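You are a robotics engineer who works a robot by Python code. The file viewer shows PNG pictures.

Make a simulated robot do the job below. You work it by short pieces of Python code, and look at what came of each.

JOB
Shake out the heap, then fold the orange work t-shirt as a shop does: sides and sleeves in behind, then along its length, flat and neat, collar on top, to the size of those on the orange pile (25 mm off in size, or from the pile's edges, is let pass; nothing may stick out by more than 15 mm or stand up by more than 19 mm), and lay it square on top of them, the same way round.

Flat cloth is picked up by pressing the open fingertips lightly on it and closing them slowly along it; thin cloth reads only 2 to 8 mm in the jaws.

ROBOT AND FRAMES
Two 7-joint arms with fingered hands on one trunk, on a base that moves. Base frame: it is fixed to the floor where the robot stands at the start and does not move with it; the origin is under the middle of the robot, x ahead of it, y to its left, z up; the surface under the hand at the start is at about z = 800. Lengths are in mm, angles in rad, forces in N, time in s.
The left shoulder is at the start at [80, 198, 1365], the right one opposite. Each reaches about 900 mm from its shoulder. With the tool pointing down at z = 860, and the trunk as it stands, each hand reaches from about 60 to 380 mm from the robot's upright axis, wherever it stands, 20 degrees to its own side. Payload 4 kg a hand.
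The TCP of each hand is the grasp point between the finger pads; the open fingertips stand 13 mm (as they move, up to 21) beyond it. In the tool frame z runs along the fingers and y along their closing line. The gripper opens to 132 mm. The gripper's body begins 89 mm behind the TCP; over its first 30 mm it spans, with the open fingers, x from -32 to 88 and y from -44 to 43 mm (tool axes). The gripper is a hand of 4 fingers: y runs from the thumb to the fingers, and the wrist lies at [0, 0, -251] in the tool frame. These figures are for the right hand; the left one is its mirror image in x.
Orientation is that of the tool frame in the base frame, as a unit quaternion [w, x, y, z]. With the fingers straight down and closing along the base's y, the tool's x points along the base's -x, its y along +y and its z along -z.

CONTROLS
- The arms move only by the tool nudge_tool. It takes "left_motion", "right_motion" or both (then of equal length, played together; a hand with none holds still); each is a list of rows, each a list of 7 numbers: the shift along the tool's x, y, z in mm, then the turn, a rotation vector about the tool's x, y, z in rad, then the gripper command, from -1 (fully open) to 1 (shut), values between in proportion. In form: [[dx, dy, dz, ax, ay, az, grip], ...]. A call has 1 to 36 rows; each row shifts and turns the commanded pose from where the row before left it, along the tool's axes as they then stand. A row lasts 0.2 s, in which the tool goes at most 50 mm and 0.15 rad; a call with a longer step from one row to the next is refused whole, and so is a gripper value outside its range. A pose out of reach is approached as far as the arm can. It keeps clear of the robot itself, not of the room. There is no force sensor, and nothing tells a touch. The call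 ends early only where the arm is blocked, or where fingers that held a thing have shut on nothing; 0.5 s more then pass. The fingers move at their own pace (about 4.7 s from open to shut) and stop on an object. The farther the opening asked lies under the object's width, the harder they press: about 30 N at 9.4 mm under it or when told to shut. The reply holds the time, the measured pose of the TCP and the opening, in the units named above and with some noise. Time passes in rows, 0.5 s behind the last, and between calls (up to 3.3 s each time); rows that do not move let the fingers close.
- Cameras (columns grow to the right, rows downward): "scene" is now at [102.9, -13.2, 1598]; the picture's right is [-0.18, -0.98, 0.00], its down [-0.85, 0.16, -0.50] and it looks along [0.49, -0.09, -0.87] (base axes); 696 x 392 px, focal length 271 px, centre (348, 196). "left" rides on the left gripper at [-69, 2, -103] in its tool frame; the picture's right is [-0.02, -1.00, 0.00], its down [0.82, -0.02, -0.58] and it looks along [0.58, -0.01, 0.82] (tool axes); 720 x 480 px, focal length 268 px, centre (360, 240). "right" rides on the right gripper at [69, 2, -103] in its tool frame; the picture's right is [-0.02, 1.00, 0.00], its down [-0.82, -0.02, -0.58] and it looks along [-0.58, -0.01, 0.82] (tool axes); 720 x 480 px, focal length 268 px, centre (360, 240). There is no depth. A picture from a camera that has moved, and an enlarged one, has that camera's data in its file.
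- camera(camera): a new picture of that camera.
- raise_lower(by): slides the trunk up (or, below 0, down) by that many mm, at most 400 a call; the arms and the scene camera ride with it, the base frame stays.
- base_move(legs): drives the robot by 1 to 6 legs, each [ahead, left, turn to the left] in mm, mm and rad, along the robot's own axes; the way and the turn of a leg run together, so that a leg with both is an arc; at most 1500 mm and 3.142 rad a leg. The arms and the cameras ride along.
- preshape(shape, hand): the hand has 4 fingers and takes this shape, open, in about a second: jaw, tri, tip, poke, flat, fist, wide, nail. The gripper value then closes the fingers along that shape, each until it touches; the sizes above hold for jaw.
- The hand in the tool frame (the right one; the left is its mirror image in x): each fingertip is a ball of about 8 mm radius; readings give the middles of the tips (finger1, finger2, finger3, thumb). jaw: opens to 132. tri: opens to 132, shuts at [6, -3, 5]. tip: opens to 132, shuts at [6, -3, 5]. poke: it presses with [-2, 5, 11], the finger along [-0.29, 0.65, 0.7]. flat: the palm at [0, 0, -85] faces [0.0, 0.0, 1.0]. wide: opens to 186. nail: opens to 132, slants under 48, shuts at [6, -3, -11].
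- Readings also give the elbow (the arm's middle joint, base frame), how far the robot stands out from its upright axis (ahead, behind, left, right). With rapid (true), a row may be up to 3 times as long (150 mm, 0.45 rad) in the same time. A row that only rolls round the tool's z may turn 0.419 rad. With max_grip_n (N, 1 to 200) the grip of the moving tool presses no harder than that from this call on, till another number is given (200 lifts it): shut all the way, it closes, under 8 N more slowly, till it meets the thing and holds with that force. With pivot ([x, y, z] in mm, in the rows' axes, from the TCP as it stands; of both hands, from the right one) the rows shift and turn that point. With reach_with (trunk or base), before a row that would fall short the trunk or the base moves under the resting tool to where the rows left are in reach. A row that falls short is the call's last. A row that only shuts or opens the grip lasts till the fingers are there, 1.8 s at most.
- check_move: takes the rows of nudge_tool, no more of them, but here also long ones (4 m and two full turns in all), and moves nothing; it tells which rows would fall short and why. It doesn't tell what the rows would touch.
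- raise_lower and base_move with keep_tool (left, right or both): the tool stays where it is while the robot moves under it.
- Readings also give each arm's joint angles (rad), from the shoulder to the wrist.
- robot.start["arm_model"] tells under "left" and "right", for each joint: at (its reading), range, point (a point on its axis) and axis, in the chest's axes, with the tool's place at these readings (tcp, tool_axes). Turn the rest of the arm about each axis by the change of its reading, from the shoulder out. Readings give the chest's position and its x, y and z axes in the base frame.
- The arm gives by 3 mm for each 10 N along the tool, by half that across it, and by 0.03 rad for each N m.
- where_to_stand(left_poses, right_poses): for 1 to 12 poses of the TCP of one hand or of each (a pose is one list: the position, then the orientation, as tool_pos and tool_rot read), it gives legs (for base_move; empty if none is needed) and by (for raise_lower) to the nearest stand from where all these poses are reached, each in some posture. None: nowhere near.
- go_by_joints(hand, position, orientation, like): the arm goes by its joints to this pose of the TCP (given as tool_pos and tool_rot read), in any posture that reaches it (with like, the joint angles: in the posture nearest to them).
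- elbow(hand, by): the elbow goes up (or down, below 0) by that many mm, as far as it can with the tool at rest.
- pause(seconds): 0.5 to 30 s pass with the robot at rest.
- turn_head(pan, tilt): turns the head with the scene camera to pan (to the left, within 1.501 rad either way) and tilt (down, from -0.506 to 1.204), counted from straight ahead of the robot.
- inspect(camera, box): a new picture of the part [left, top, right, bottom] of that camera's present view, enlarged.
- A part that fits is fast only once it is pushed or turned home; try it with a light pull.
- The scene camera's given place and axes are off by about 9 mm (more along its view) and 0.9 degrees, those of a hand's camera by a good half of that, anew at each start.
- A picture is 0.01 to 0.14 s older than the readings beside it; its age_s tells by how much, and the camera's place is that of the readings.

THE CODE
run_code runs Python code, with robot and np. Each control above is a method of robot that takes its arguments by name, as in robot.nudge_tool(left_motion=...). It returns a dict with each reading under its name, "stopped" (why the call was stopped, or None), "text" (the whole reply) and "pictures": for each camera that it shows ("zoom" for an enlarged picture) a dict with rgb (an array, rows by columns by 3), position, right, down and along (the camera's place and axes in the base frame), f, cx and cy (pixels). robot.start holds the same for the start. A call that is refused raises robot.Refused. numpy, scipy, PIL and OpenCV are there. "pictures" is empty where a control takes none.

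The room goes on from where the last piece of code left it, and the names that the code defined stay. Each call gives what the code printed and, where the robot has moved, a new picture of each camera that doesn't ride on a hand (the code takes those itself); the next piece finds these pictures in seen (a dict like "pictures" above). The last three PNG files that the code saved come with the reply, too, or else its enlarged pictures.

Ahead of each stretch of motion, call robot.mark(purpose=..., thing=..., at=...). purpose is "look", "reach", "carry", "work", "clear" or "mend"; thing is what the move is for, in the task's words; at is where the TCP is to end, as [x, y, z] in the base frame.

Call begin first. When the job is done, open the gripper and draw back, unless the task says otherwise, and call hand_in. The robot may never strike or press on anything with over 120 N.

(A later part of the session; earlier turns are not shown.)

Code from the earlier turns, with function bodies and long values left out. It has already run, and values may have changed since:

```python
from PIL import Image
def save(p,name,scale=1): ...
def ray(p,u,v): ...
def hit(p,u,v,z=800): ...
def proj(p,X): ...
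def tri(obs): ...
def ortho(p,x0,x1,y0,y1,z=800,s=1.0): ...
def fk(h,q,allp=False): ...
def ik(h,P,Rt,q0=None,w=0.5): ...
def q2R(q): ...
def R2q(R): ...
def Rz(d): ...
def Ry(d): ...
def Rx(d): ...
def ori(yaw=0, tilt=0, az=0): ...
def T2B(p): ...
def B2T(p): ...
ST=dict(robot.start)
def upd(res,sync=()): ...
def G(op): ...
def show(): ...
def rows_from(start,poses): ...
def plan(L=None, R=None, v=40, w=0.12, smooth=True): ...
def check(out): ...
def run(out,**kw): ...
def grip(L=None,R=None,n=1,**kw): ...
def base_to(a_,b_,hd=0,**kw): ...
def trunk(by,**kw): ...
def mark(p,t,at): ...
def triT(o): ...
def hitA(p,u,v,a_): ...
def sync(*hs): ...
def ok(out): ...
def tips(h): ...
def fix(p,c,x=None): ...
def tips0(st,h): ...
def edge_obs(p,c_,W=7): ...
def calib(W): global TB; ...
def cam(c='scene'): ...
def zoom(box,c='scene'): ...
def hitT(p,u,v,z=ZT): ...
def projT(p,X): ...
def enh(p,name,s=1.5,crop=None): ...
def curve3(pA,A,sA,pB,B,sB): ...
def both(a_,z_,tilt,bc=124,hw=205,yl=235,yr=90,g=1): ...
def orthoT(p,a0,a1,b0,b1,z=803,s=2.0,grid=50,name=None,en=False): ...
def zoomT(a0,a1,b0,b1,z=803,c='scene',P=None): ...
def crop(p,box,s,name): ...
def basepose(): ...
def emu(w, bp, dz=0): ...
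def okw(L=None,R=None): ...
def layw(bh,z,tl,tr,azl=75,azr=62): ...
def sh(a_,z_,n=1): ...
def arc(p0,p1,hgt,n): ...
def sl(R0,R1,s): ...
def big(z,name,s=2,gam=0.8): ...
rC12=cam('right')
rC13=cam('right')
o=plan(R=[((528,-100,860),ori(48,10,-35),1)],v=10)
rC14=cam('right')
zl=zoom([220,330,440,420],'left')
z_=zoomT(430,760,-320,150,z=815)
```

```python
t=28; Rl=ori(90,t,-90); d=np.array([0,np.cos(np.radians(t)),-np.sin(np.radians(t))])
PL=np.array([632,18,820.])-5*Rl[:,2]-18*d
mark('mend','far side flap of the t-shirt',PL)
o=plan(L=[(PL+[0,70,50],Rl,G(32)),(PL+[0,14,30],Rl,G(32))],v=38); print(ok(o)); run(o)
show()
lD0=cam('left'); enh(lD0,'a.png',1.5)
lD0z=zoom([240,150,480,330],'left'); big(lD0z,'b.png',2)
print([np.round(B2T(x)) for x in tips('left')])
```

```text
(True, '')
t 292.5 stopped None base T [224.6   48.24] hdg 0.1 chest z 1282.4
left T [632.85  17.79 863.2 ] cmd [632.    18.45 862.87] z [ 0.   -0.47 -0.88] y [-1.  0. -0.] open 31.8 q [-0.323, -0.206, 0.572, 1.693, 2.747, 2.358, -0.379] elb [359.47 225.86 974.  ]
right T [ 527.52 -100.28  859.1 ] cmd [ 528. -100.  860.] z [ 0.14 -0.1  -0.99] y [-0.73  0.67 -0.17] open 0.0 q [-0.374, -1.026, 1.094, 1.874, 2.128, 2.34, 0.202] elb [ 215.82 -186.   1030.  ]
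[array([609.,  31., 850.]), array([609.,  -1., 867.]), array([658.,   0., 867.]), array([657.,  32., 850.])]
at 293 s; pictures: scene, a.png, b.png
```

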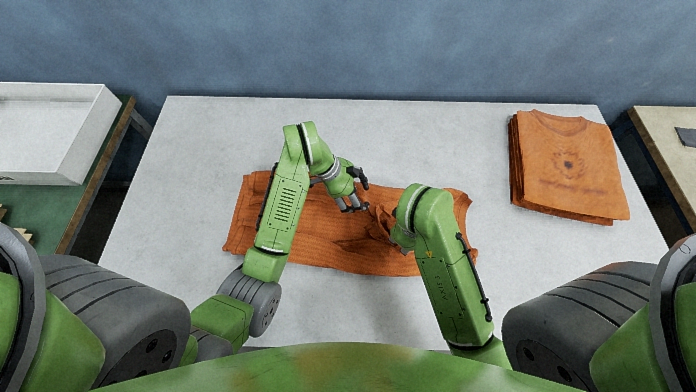

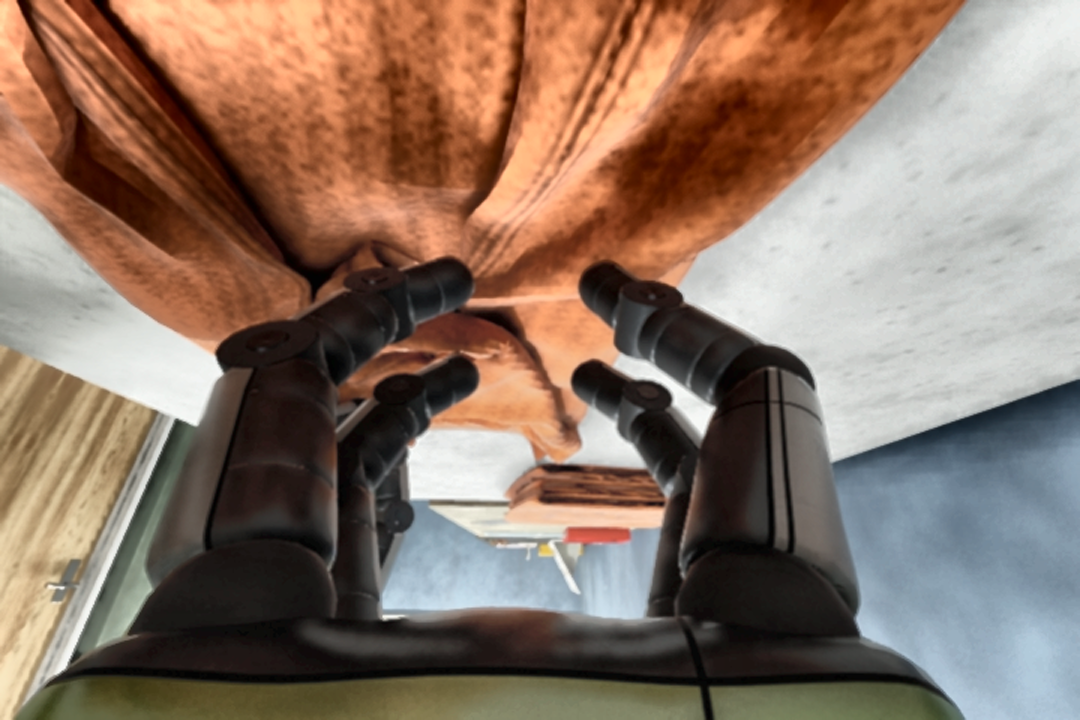

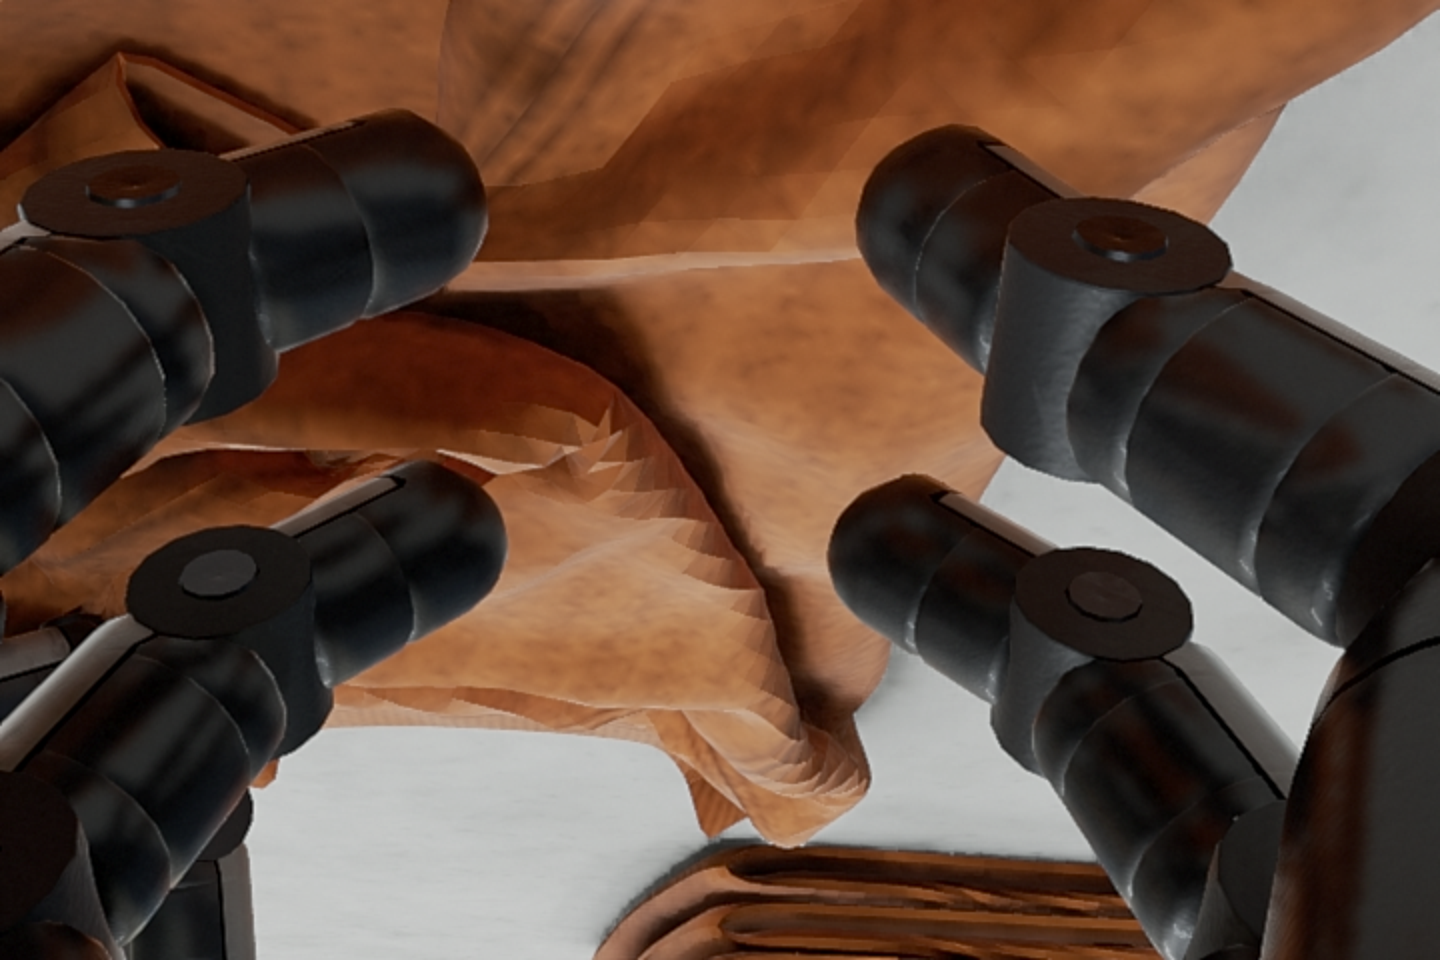

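```python
run(plan(L=[(PL+[-3,-3,0],Rl,G(32))],v=14))
lD1=cam('left')
grip(L=1,n=2)
lD2=cam('left'); enh(lD2,'a.png',1.5)
run(plan(L=[(PL+[12,-5,14],Rl,1),(PL+[34,-8,16],Rl,1)],v=9))
show()
lD3=cam('left'); enh(lD3,'b.png',1.5)
z_=zoomT(430,780,-320,150,z=815); orthoT(z_,430,780,-320,150,z=815,s=2.5,name='c.png',en=True)
```

```text
t 297.6 stopped None base T [224.51  48.21] hdg 0.1 chest z 1282.4
left T [666.6   -4.38 849.5 ] cmd [666.    -3.55 848.87] z [ 0.   -0.47 -0.88] y [-1.  0. -0.] open 0.0 q [-0.349, -0.068, 0.503, 1.564, 2.808, 2.246, -0.311] elb [390.35 213.39 978.  ]
right T [ 527.81 -100.18  859.2 ] cmd [ 528. -100.  860.] z [ 0.14 -0.1  -0.99] y [-0.73  0.66 -0.17] open 0.0 q [-0.377, -1.025, 1.093, 1.874, 2.126, 2.339, 0.206] elb [ 215.82 -186.   1030.  ]
at 298 s; pictures: scene, a.png, b.png, c.png
```

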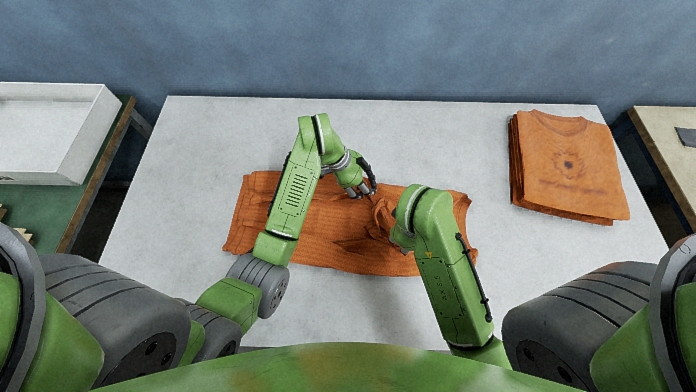

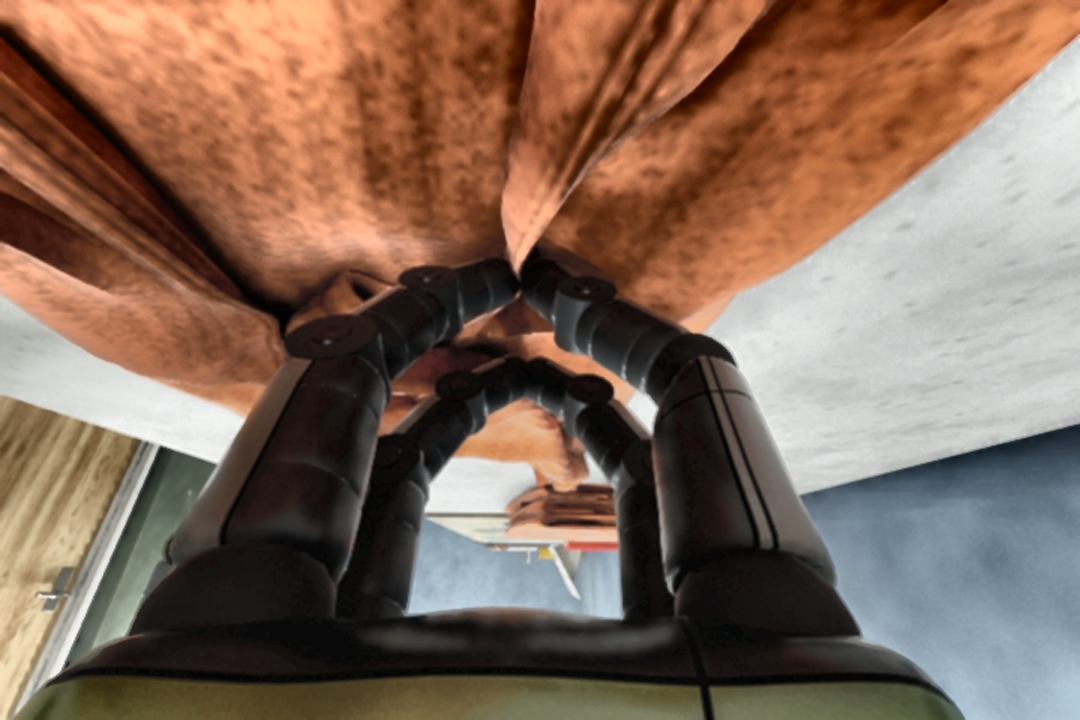

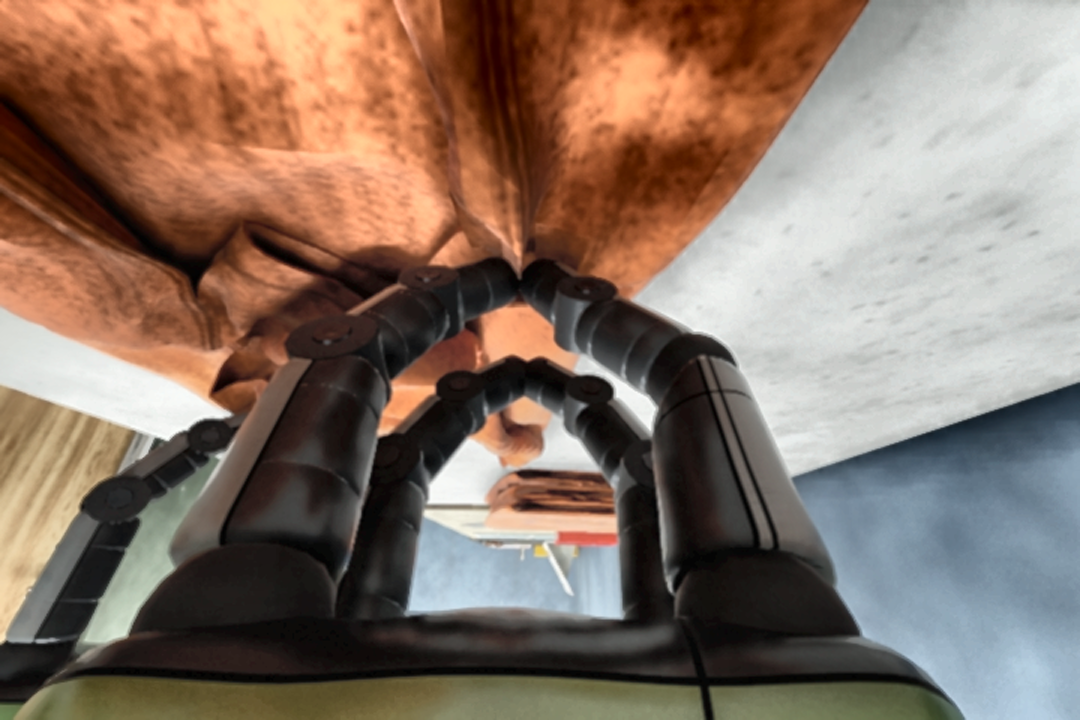

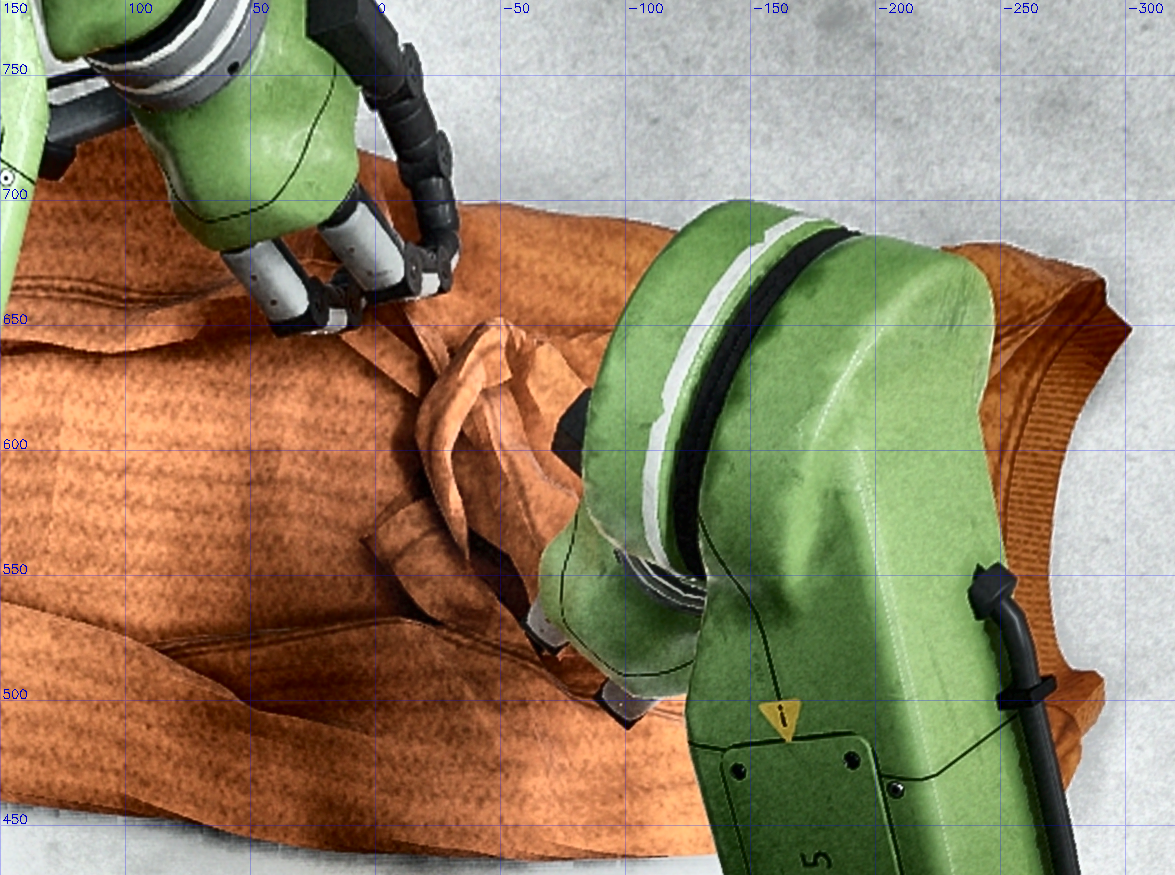

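```python
for tg,yw,tl in [((515,-145,858),58,10),((515,-145,858),50,0),((515,-145,850),45,0),((515,-145,850),58,20),((520,-135,850),50,5),((520,-135,850),40,0)]:
    print(tg,yw,tl,ok(plan(R=[(tg,ori(yw,tl,-35),1)],v=10)))
    print('   ',ok(plan(R=[(tg,ori(yw,tl,60),1)],v=10)))
```

```text
(515, -145, 858) 58 10 (True, '')
    (True, '')
(515, -145, 858) 50 0 (True, '')
    (True, '')
(515, -145, 850) 45 0 (True, '')
    (True, '')
(515, -145, 850) 58 20 (True, '')
    (False, "right hand would fall short: row 4, 5 (row 4: the arm would meet the robot's body; short by 10.0 mm and 0.087 rad; another posture of the arm reaches ")
(520, -135, 850) 50 5 (True, '')
    (True, '')
(520, -135, 850) 40 0 (True, '')
    (True, '')
at 299 s; pictures: scene
```

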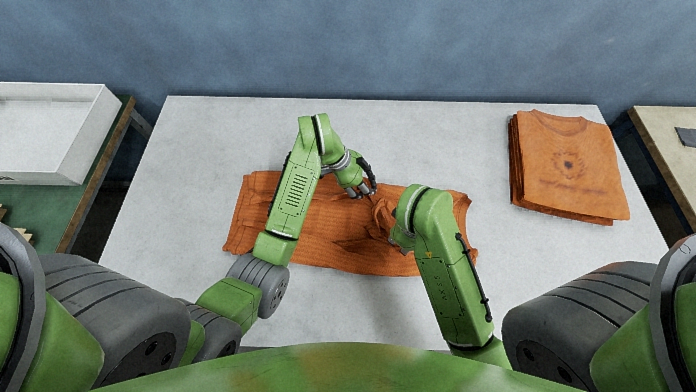

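```python
mark('mend','far sleeve of the t-shirt',(517,-142,856))
run(plan(R=[((517,-142,856),ori(56,10,-35),1)],v=9))
show()
rC15=cam('right'); enh(rC15,'a.png',1.5)
lD4=zoom([100,130,420,340],'left'); big(lD4,'b.png',1.7)
z_=zoomT(430,780,-320,150,z=815); orthoT(z_,430,780,-320,150,z=815,s=2.5,name='c.png',en=True)
```

```text
t 300.7 stopped None base T [224.6   48.24] hdg 0.1 chest z 1280.0
left T [666.19  -4.1  849.3 ] cmd [666.    -3.55 848.87] z [ 0.   -0.47 -0.88] y [-1.  0. -0.] open 0.0 q [-0.349, -0.108, 0.583, 1.513, 2.817, 2.232, -0.305] elb [389.07 214.   980.  ]
right T [ 516.11 -142.02  855.7 ] cmd [ 517. -142.  856.] z [ 0.14 -0.1  -0.98] y [-0.81  0.55 -0.18] open 0.3 q [-0.187, -1.016, 0.944, 2.032, 2.159, 2.318, -0.103] elb [ 189.05 -173.14 1022.  ]
at 302 s; pictures: scene, a.png, b.png, c.png
```

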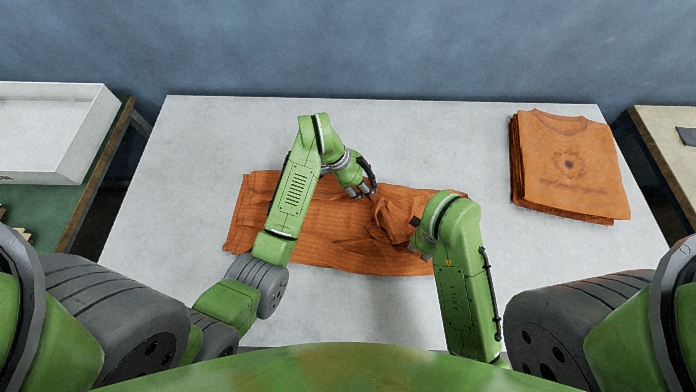

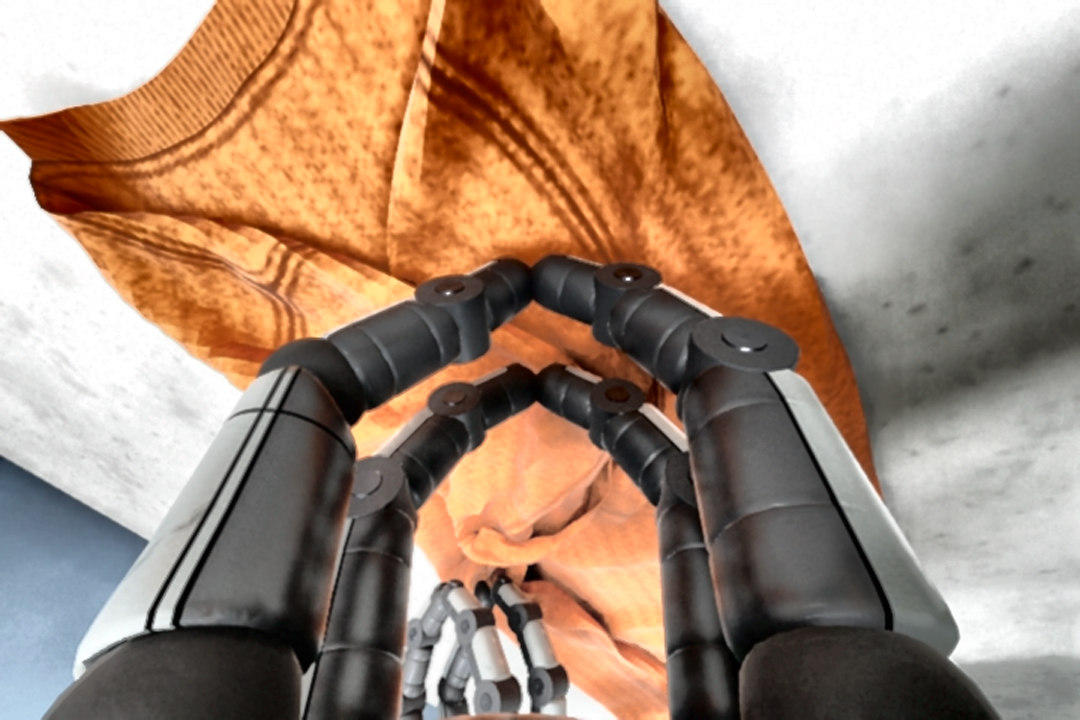

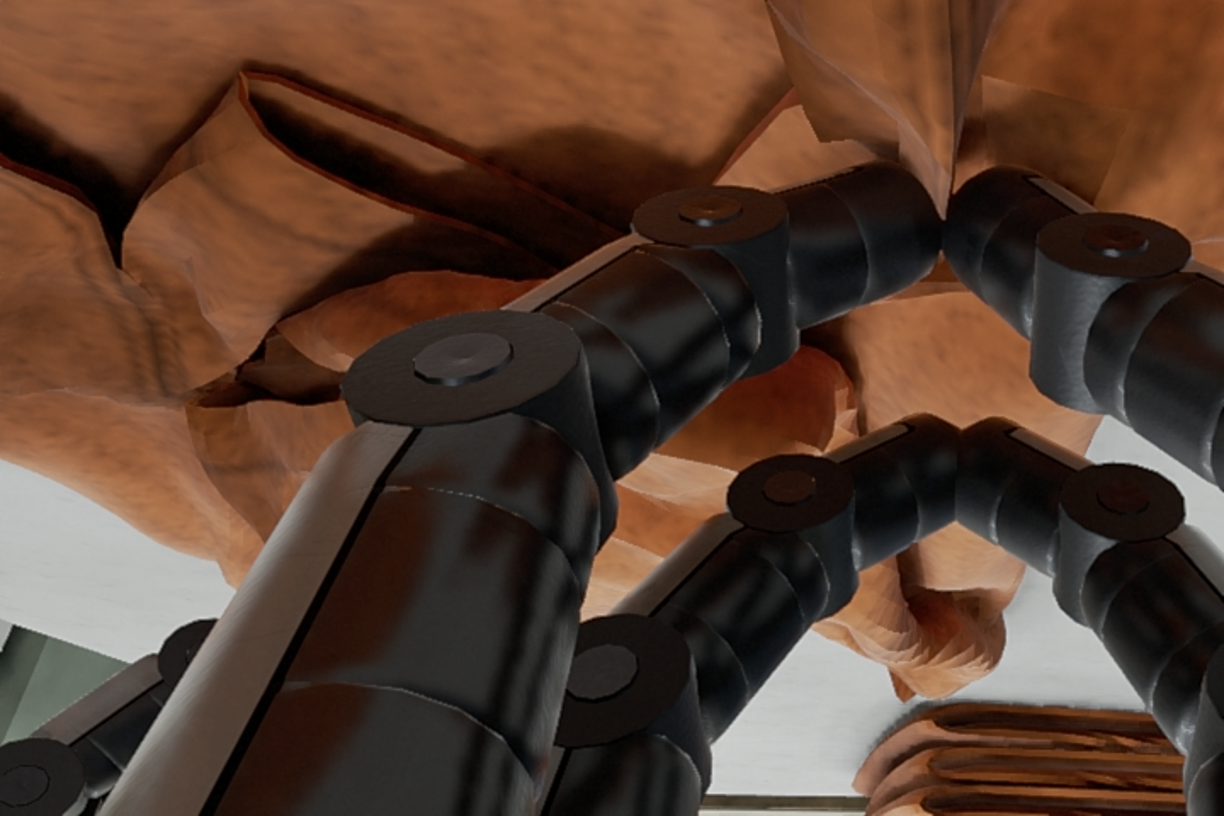

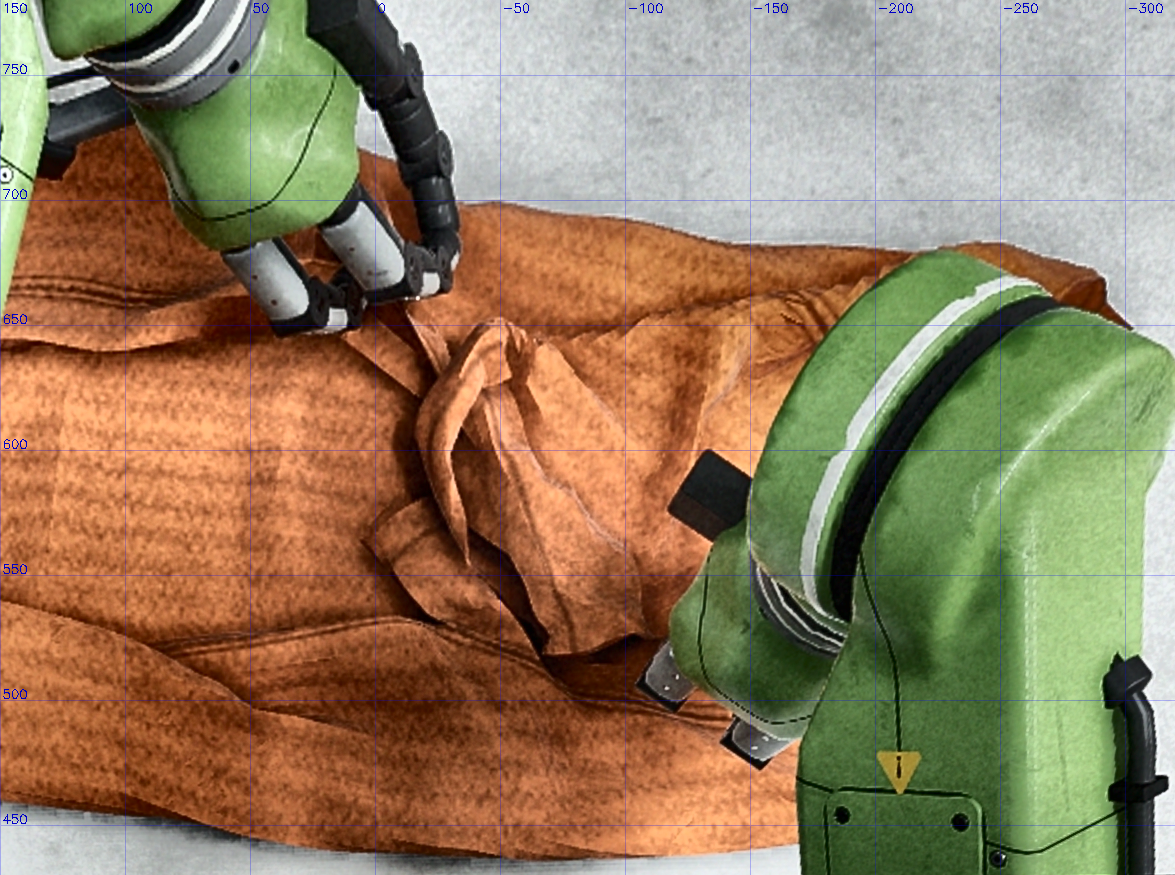

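```python
z1=zoom([285,285,425,390],'right'); 
im=np.asarray(z1['rgb']).astype('uint8')[::-1,::-1]
g=im.astype('float32'); g=(g[...,1]+g[...,2])/2; lo,hi=np.percentile(g[g>70],[0.5,99.5]); g=np.clip((g-lo)/(hi-lo),0,1)
Image.fromarray((g*255).astype('uint8')).resize((1440,960),Image.BICUBIC).save('a.png')
z2=zoomT(510,680,-130,30,z=825); big(z2,'b.png',2)
print(ST['right_gripper_opening'] if 'right_gripper_opening' in ST else [k for k in ST])
```

```text
['stopped', 'text', 'time', 'left_tool_pos', 'left_tool_rot', 'left_opening', 'left_shape', 'left_fingertips', 'left_joint angles', 'left_elbow', 'right_tool_pos', 'right_tool_rot', 'right_opening', 'right_shape', 'right_fingertips', 'right_joint angles', 'right_elbow', 'trunk travel left (down, up)', 'robot x, y, heading', 'stands out', 'chest position', 'chest axes', 'head pan, tilt', 'pictures', 'arm_model', "right joints allow a turn about the tool's z of", "left joints allow a turn about the tool's z of", 'stopped in row 9 (right hand)', 'right hand out of reach, approached as far as the arm can']
at 304 s; pictures: a.png, b.png
```

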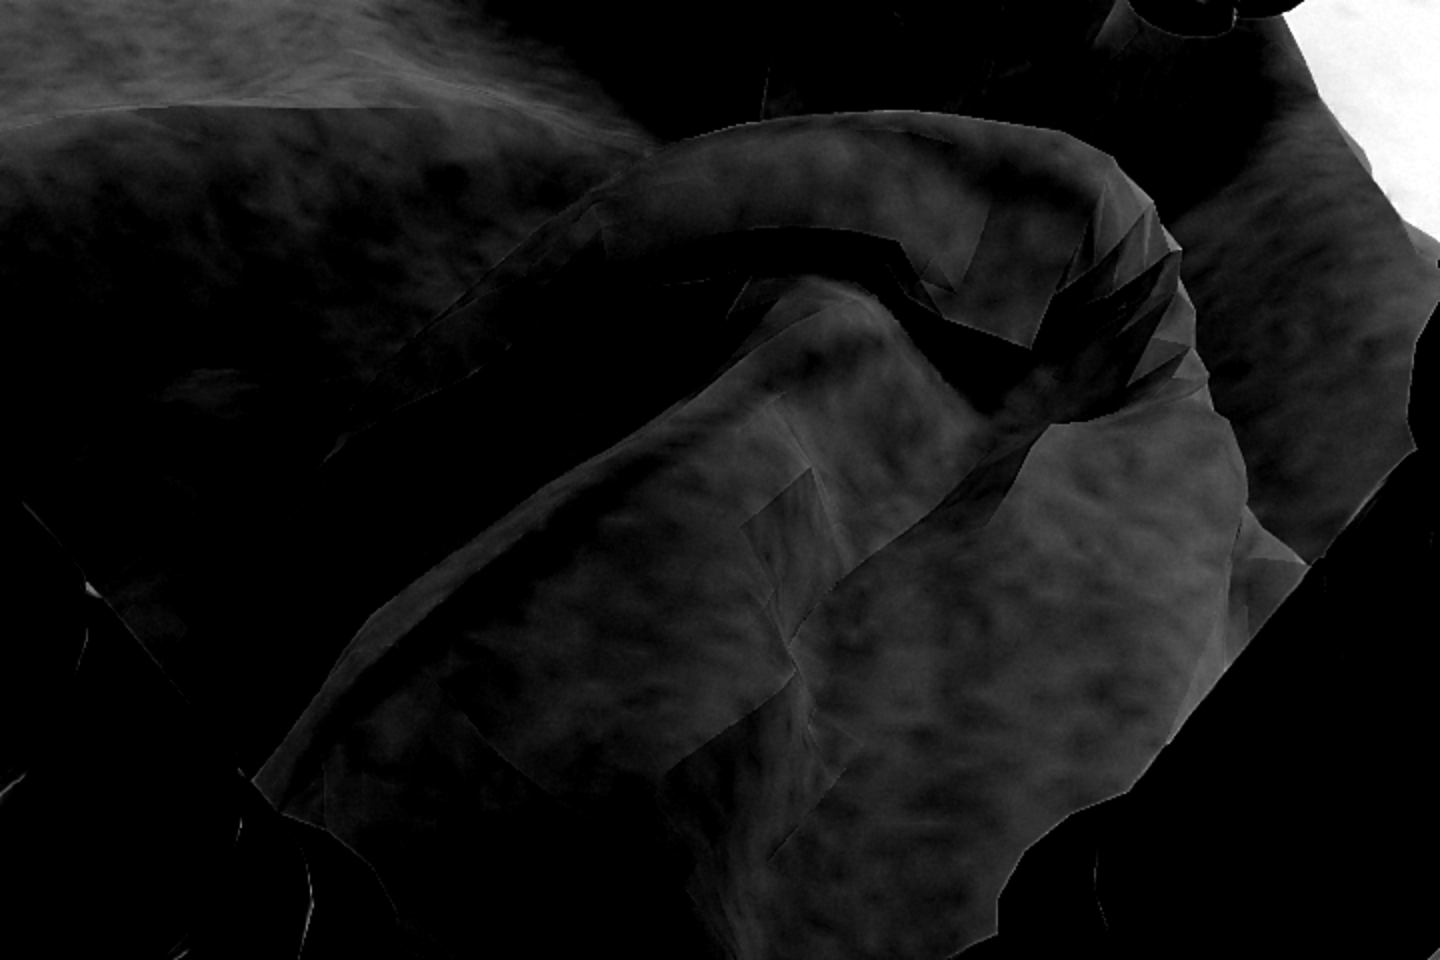

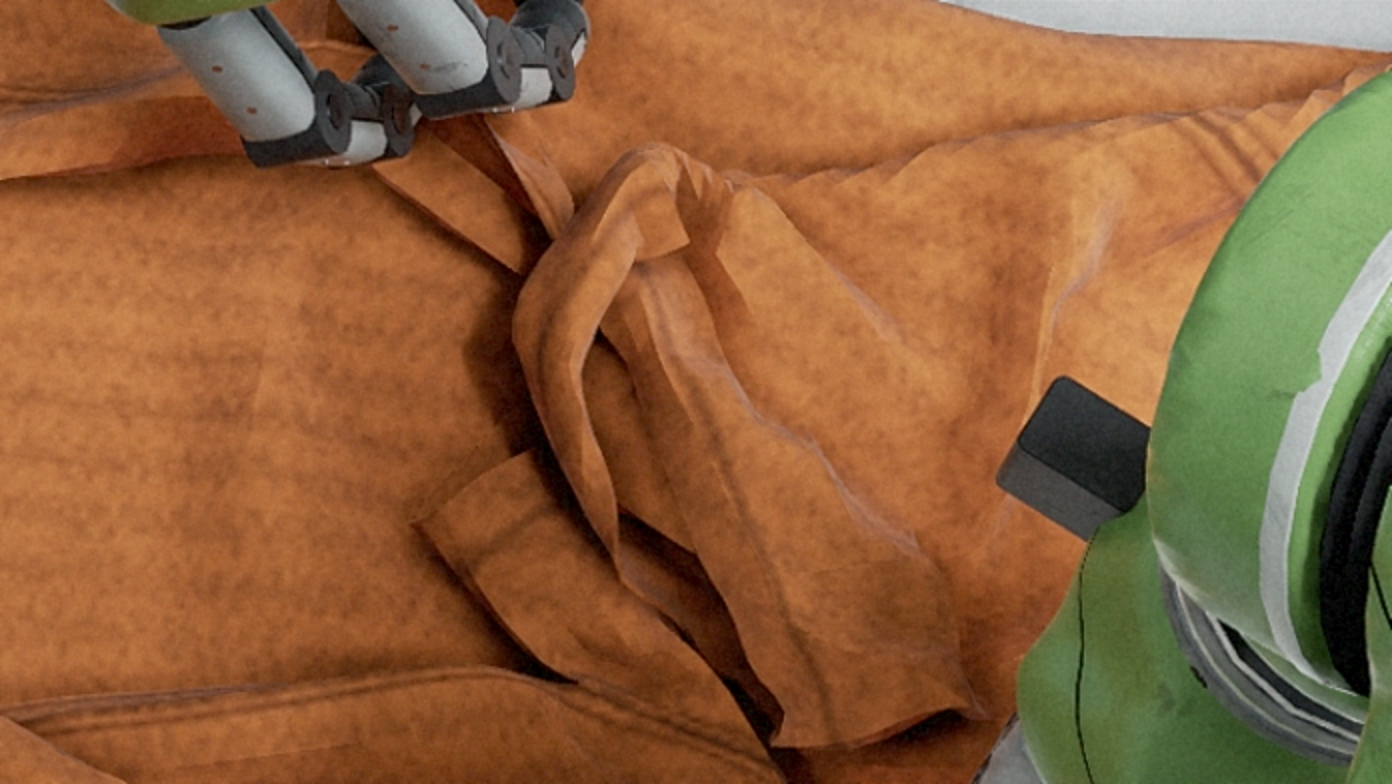

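```python
im=np.asarray(z1['rgb']).astype('uint8')[::-1,::-1]
g=im.astype('float32')[...,1]; lo,hi=np.percentile(g[60:440,150:600],[1,99.8]); g=np.clip((g-lo)/(hi-lo),0,1)**0.9
Image.fromarray((g*255).astype('uint8')).resize((1440,960),Image.BICUBIC).save('a.png')
F=lambda u,v:(z1,719.5-u/2,479.5-v/2)
for nm,u0,u1 in [('U',(1030,348),(688,243)),('notch',(942,316),(637,262)),('notch2',(900,240),(640,225)),('turn',(325,460),(620,570)),('seam top',(1105,185),(668,150)),('upper ridge',(830,280),(635,275)),('pleat',(1050,425),(738,188))]:
    print(nm,triT([F(*u0),(z2,u1[0]/2,u1[1]/2)]))
orthoT(z2,500,700,-150,50,z=835,s=5,grid=25,name='b.png',en=True)
```

```text
U (array([620.01, -51.95, 837.76]), array([1.2, 1.2]))
notch (array([617.54, -41.98, 835.04]), array([2.2, 2.2]))
notch2 (array([618.54, -39.35, 841.86]), array([2.6, 2.6]))
turn (array([553.59, -37.02, 832.18]), array([4.8, 4.8]))
seam top (array([634.5 , -45.55, 847.18]), array([1.5, 1.5]))
upper ridge (array([609.62, -39.08, 839.32]), array([1.1, 1.1]))
pleat (array([627.37, -59.16, 834.92]), array([6.2, 6.2]))
at 304 s; pictures: a.png, b.png
```

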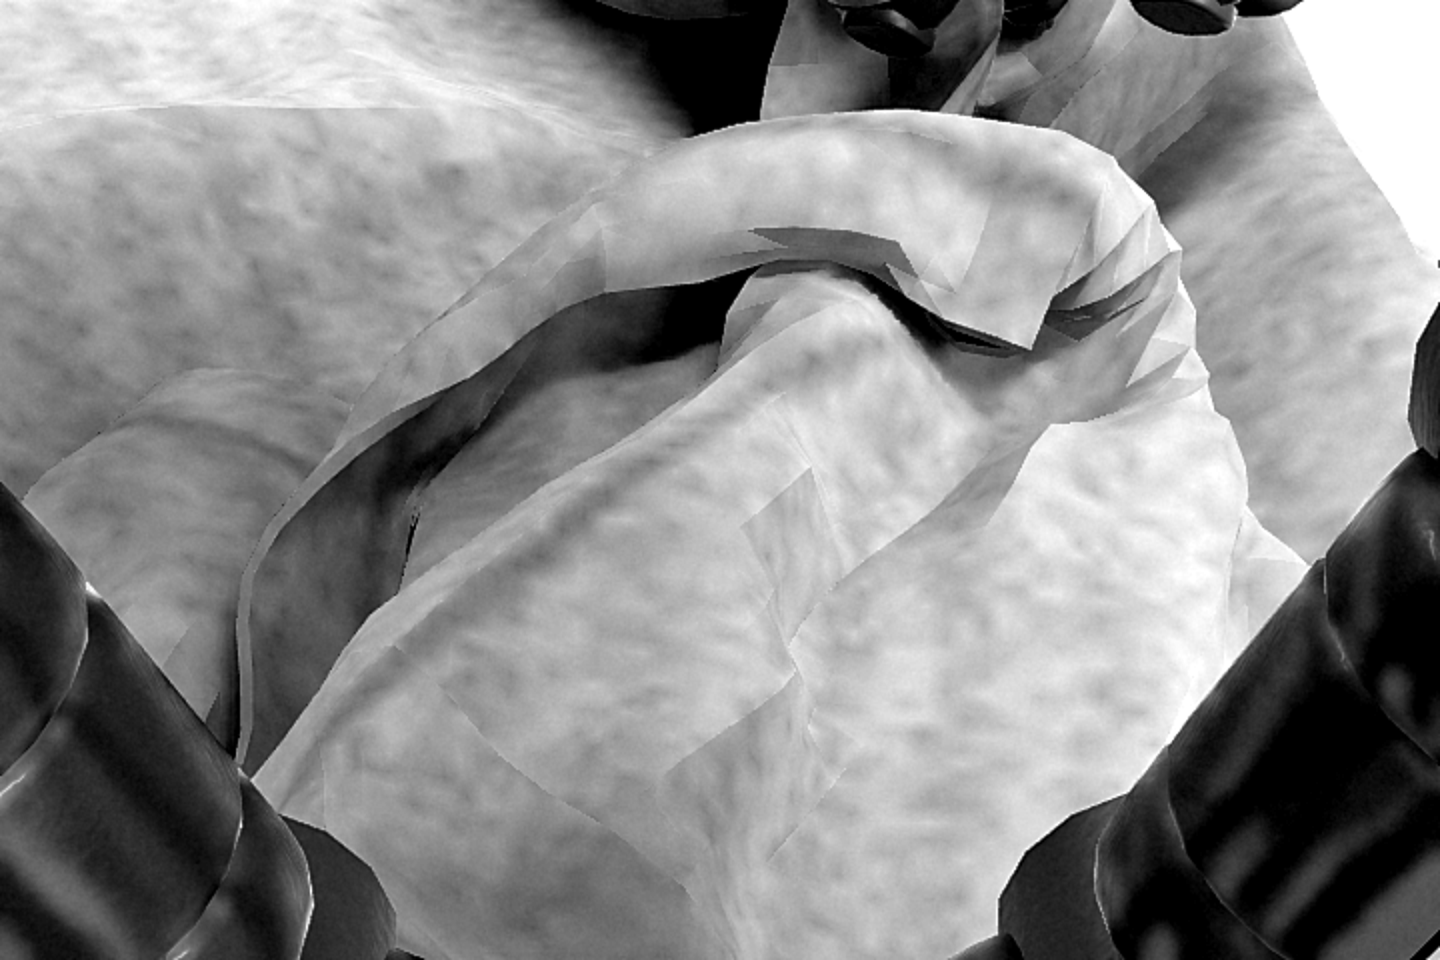

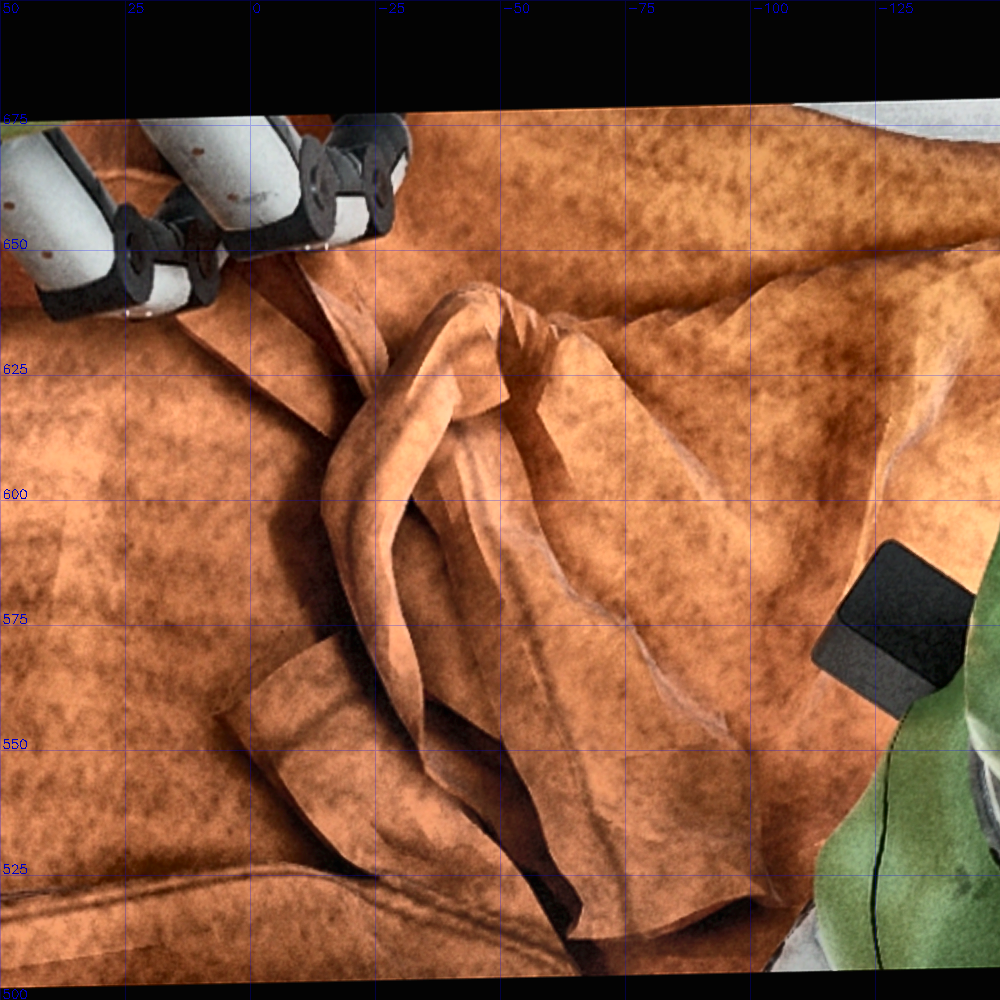

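```python
Rr=ori(14,8,-60)
mark('mend','far sleeve cuff of the t-shirt',(573,-38,836))
for Rr in (ori(14,8,60),ori(14,0,0),ori(14,12,30),ori(14,15,90)):
    w=[((540,-105,878),ori(38,5,0),G(52)),((565,-55,882),Rr,G(52)),((572,-38,872),Rr,G(52)),((573,-38,836),Rr,G(52)),((550,-45,850),ori(35,8,-30),1),((528,-58,848),ori(58,20,-30),1)]
    print(ok(plan(R=w,v=25)))
```

```text
(True, '')
(True, '')
(True, '')
(True, '')
at 304 s; pictures: scene
```

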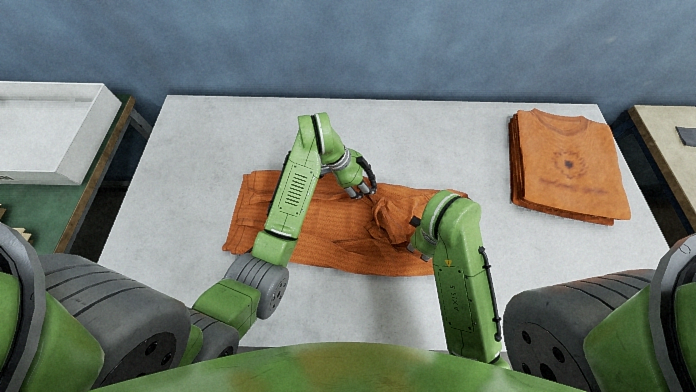

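```python
Rr=ori(14,6,40)
w=[((535,-112,876),ori(42,6,0),G(52),3),((562,-60,882),Rr,G(52),4),((572,-38,870),Rr,G(52),2)]
run(plan(R=w,v=25))
rC16=cam('right'); enh(rC16,'a.png',1.5)
run(plan(R=[((573,-37,836),Rr,G(52))],v=15))
show()
rC17=cam('right'); enh(rC17,'b.png',1.5)
lD5=zoom([60,130,420,400],'left'); big(lD5,'c.png',1.7)
```

```text
t 307.2 stopped None base T [224.6   48.24] hdg 0.1 chest z 1283.9
left T [666.47  -4.   849.3 ] cmd [666.    -3.55 848.87] z [ 0.   -0.47 -0.88] y [-1.  0. -0.] open 0.0 q [-0.351, -0.108, 0.574, 1.513, 2.824, 2.217, -0.3] elb [387.8  214.61 983.  ]
right T [572.82 -37.31 835.6 ] cmd [573. -37. 836.] z [ 0.07  0.06 -1.  ] y [-0.24  0.97  0.04] open 51.8 q [-0.37, -0.621, 0.836, 1.789, 2.224, 2.456, 0.763] elb [ 280.87 -159.97  991.  ]
at 308 s; pictures: scene, a.png, b.png, c.png
```

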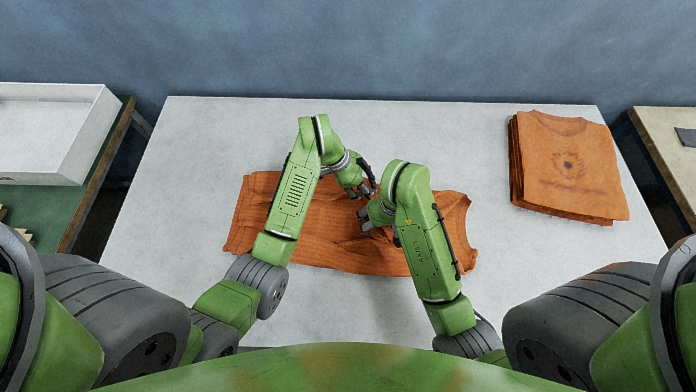

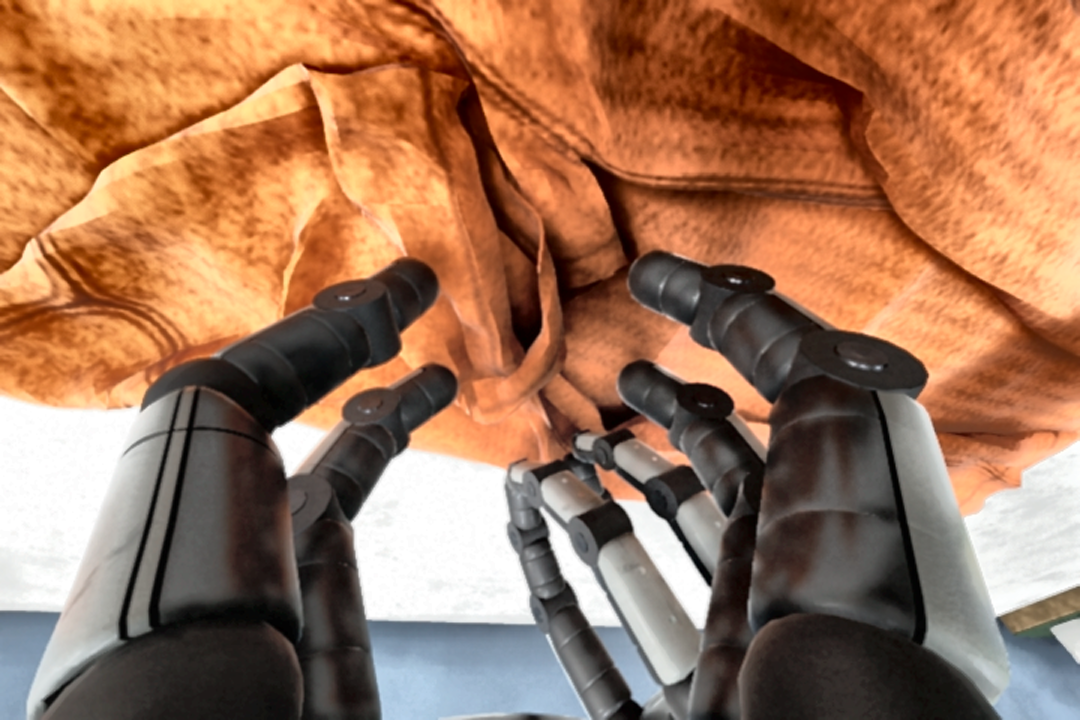

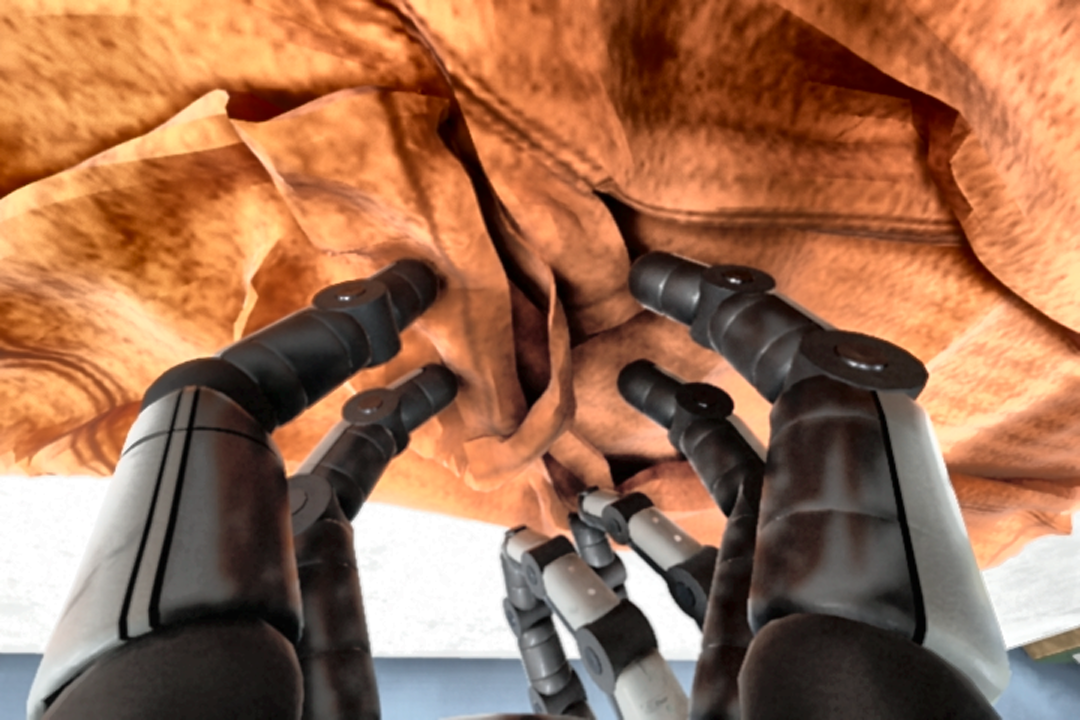

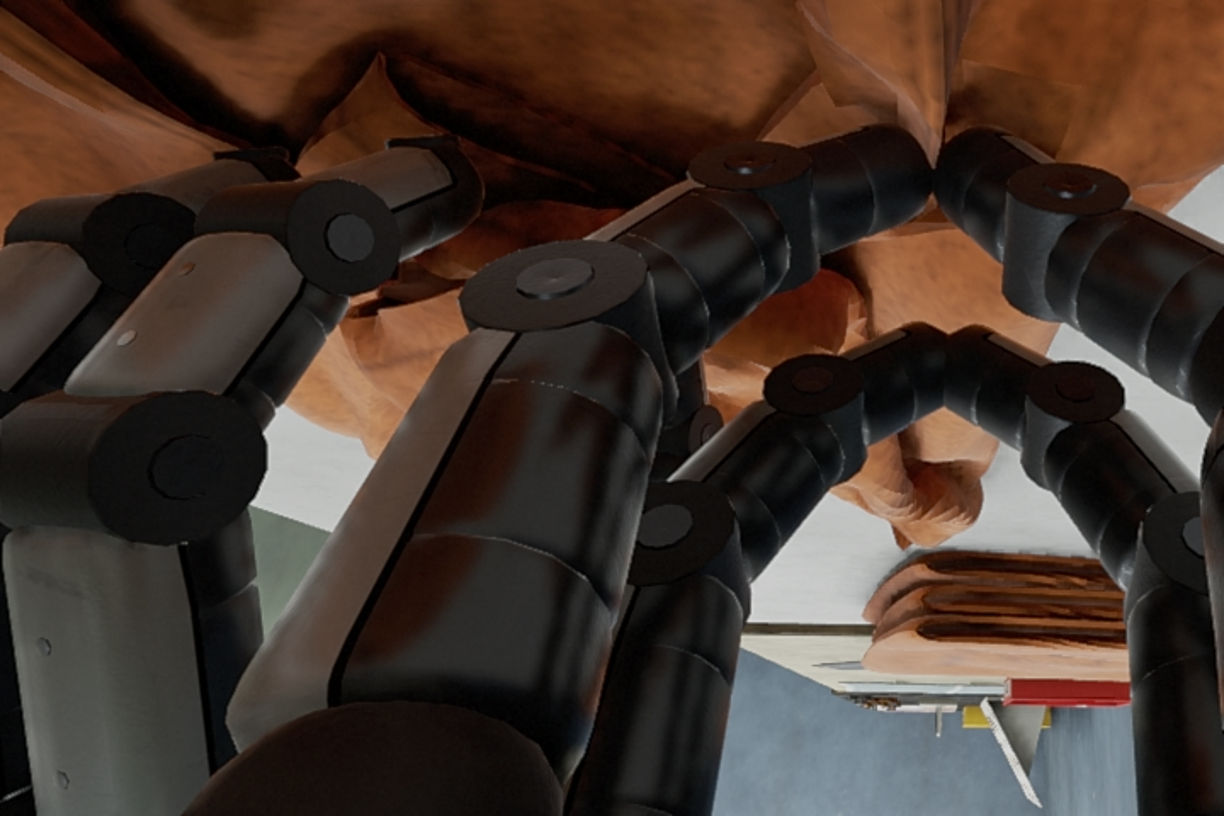

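```python
grip(R=1,n=2)
rC18=cam('right'); enh(rC18,'a.png',1.5)
mark('mend','far sleeve cuff of the t-shirt',(535,-52,850))
run(plan(R=[((556,-40,850),ori(30,6,-10),1),((538,-48,852),ori(48,14,-30),1)],v=9))
show()
rC19=cam('right'); enh(rC19,'b.png',1.5)
z_=zoomT(430,780,-320,150,z=815); orthoT(z_,430,780,-320,150,z=815,s=2.5,name='c.png',en=True)
```

```text
t 312.4 stopped None base T [224.6   48.24] hdg 0.1 chest z 1283.9
left T [666.37  -3.72 849.4 ] cmd [666.    -3.55 848.87] z [-0.   -0.47 -0.88] y [-1.  0. -0.] open 0.0 q [-0.349, -0.106, 0.574, 1.511, 2.824, 2.22, -0.302] elb [387.8  214.61 983.  ]
right T [538.84 -48.61 852.  ] cmd [538. -48. 852.] z [ 0.21 -0.12 -0.97] y [-0.72  0.66 -0.24] open 0.0 q [-0.632, -0.845, 0.955, 1.864, 2.009, 2.381, 0.396] elb [ 247.87 -192.76 1010.  ]
at 313 s; pictures: scene, a.png, b.png, c.png
```

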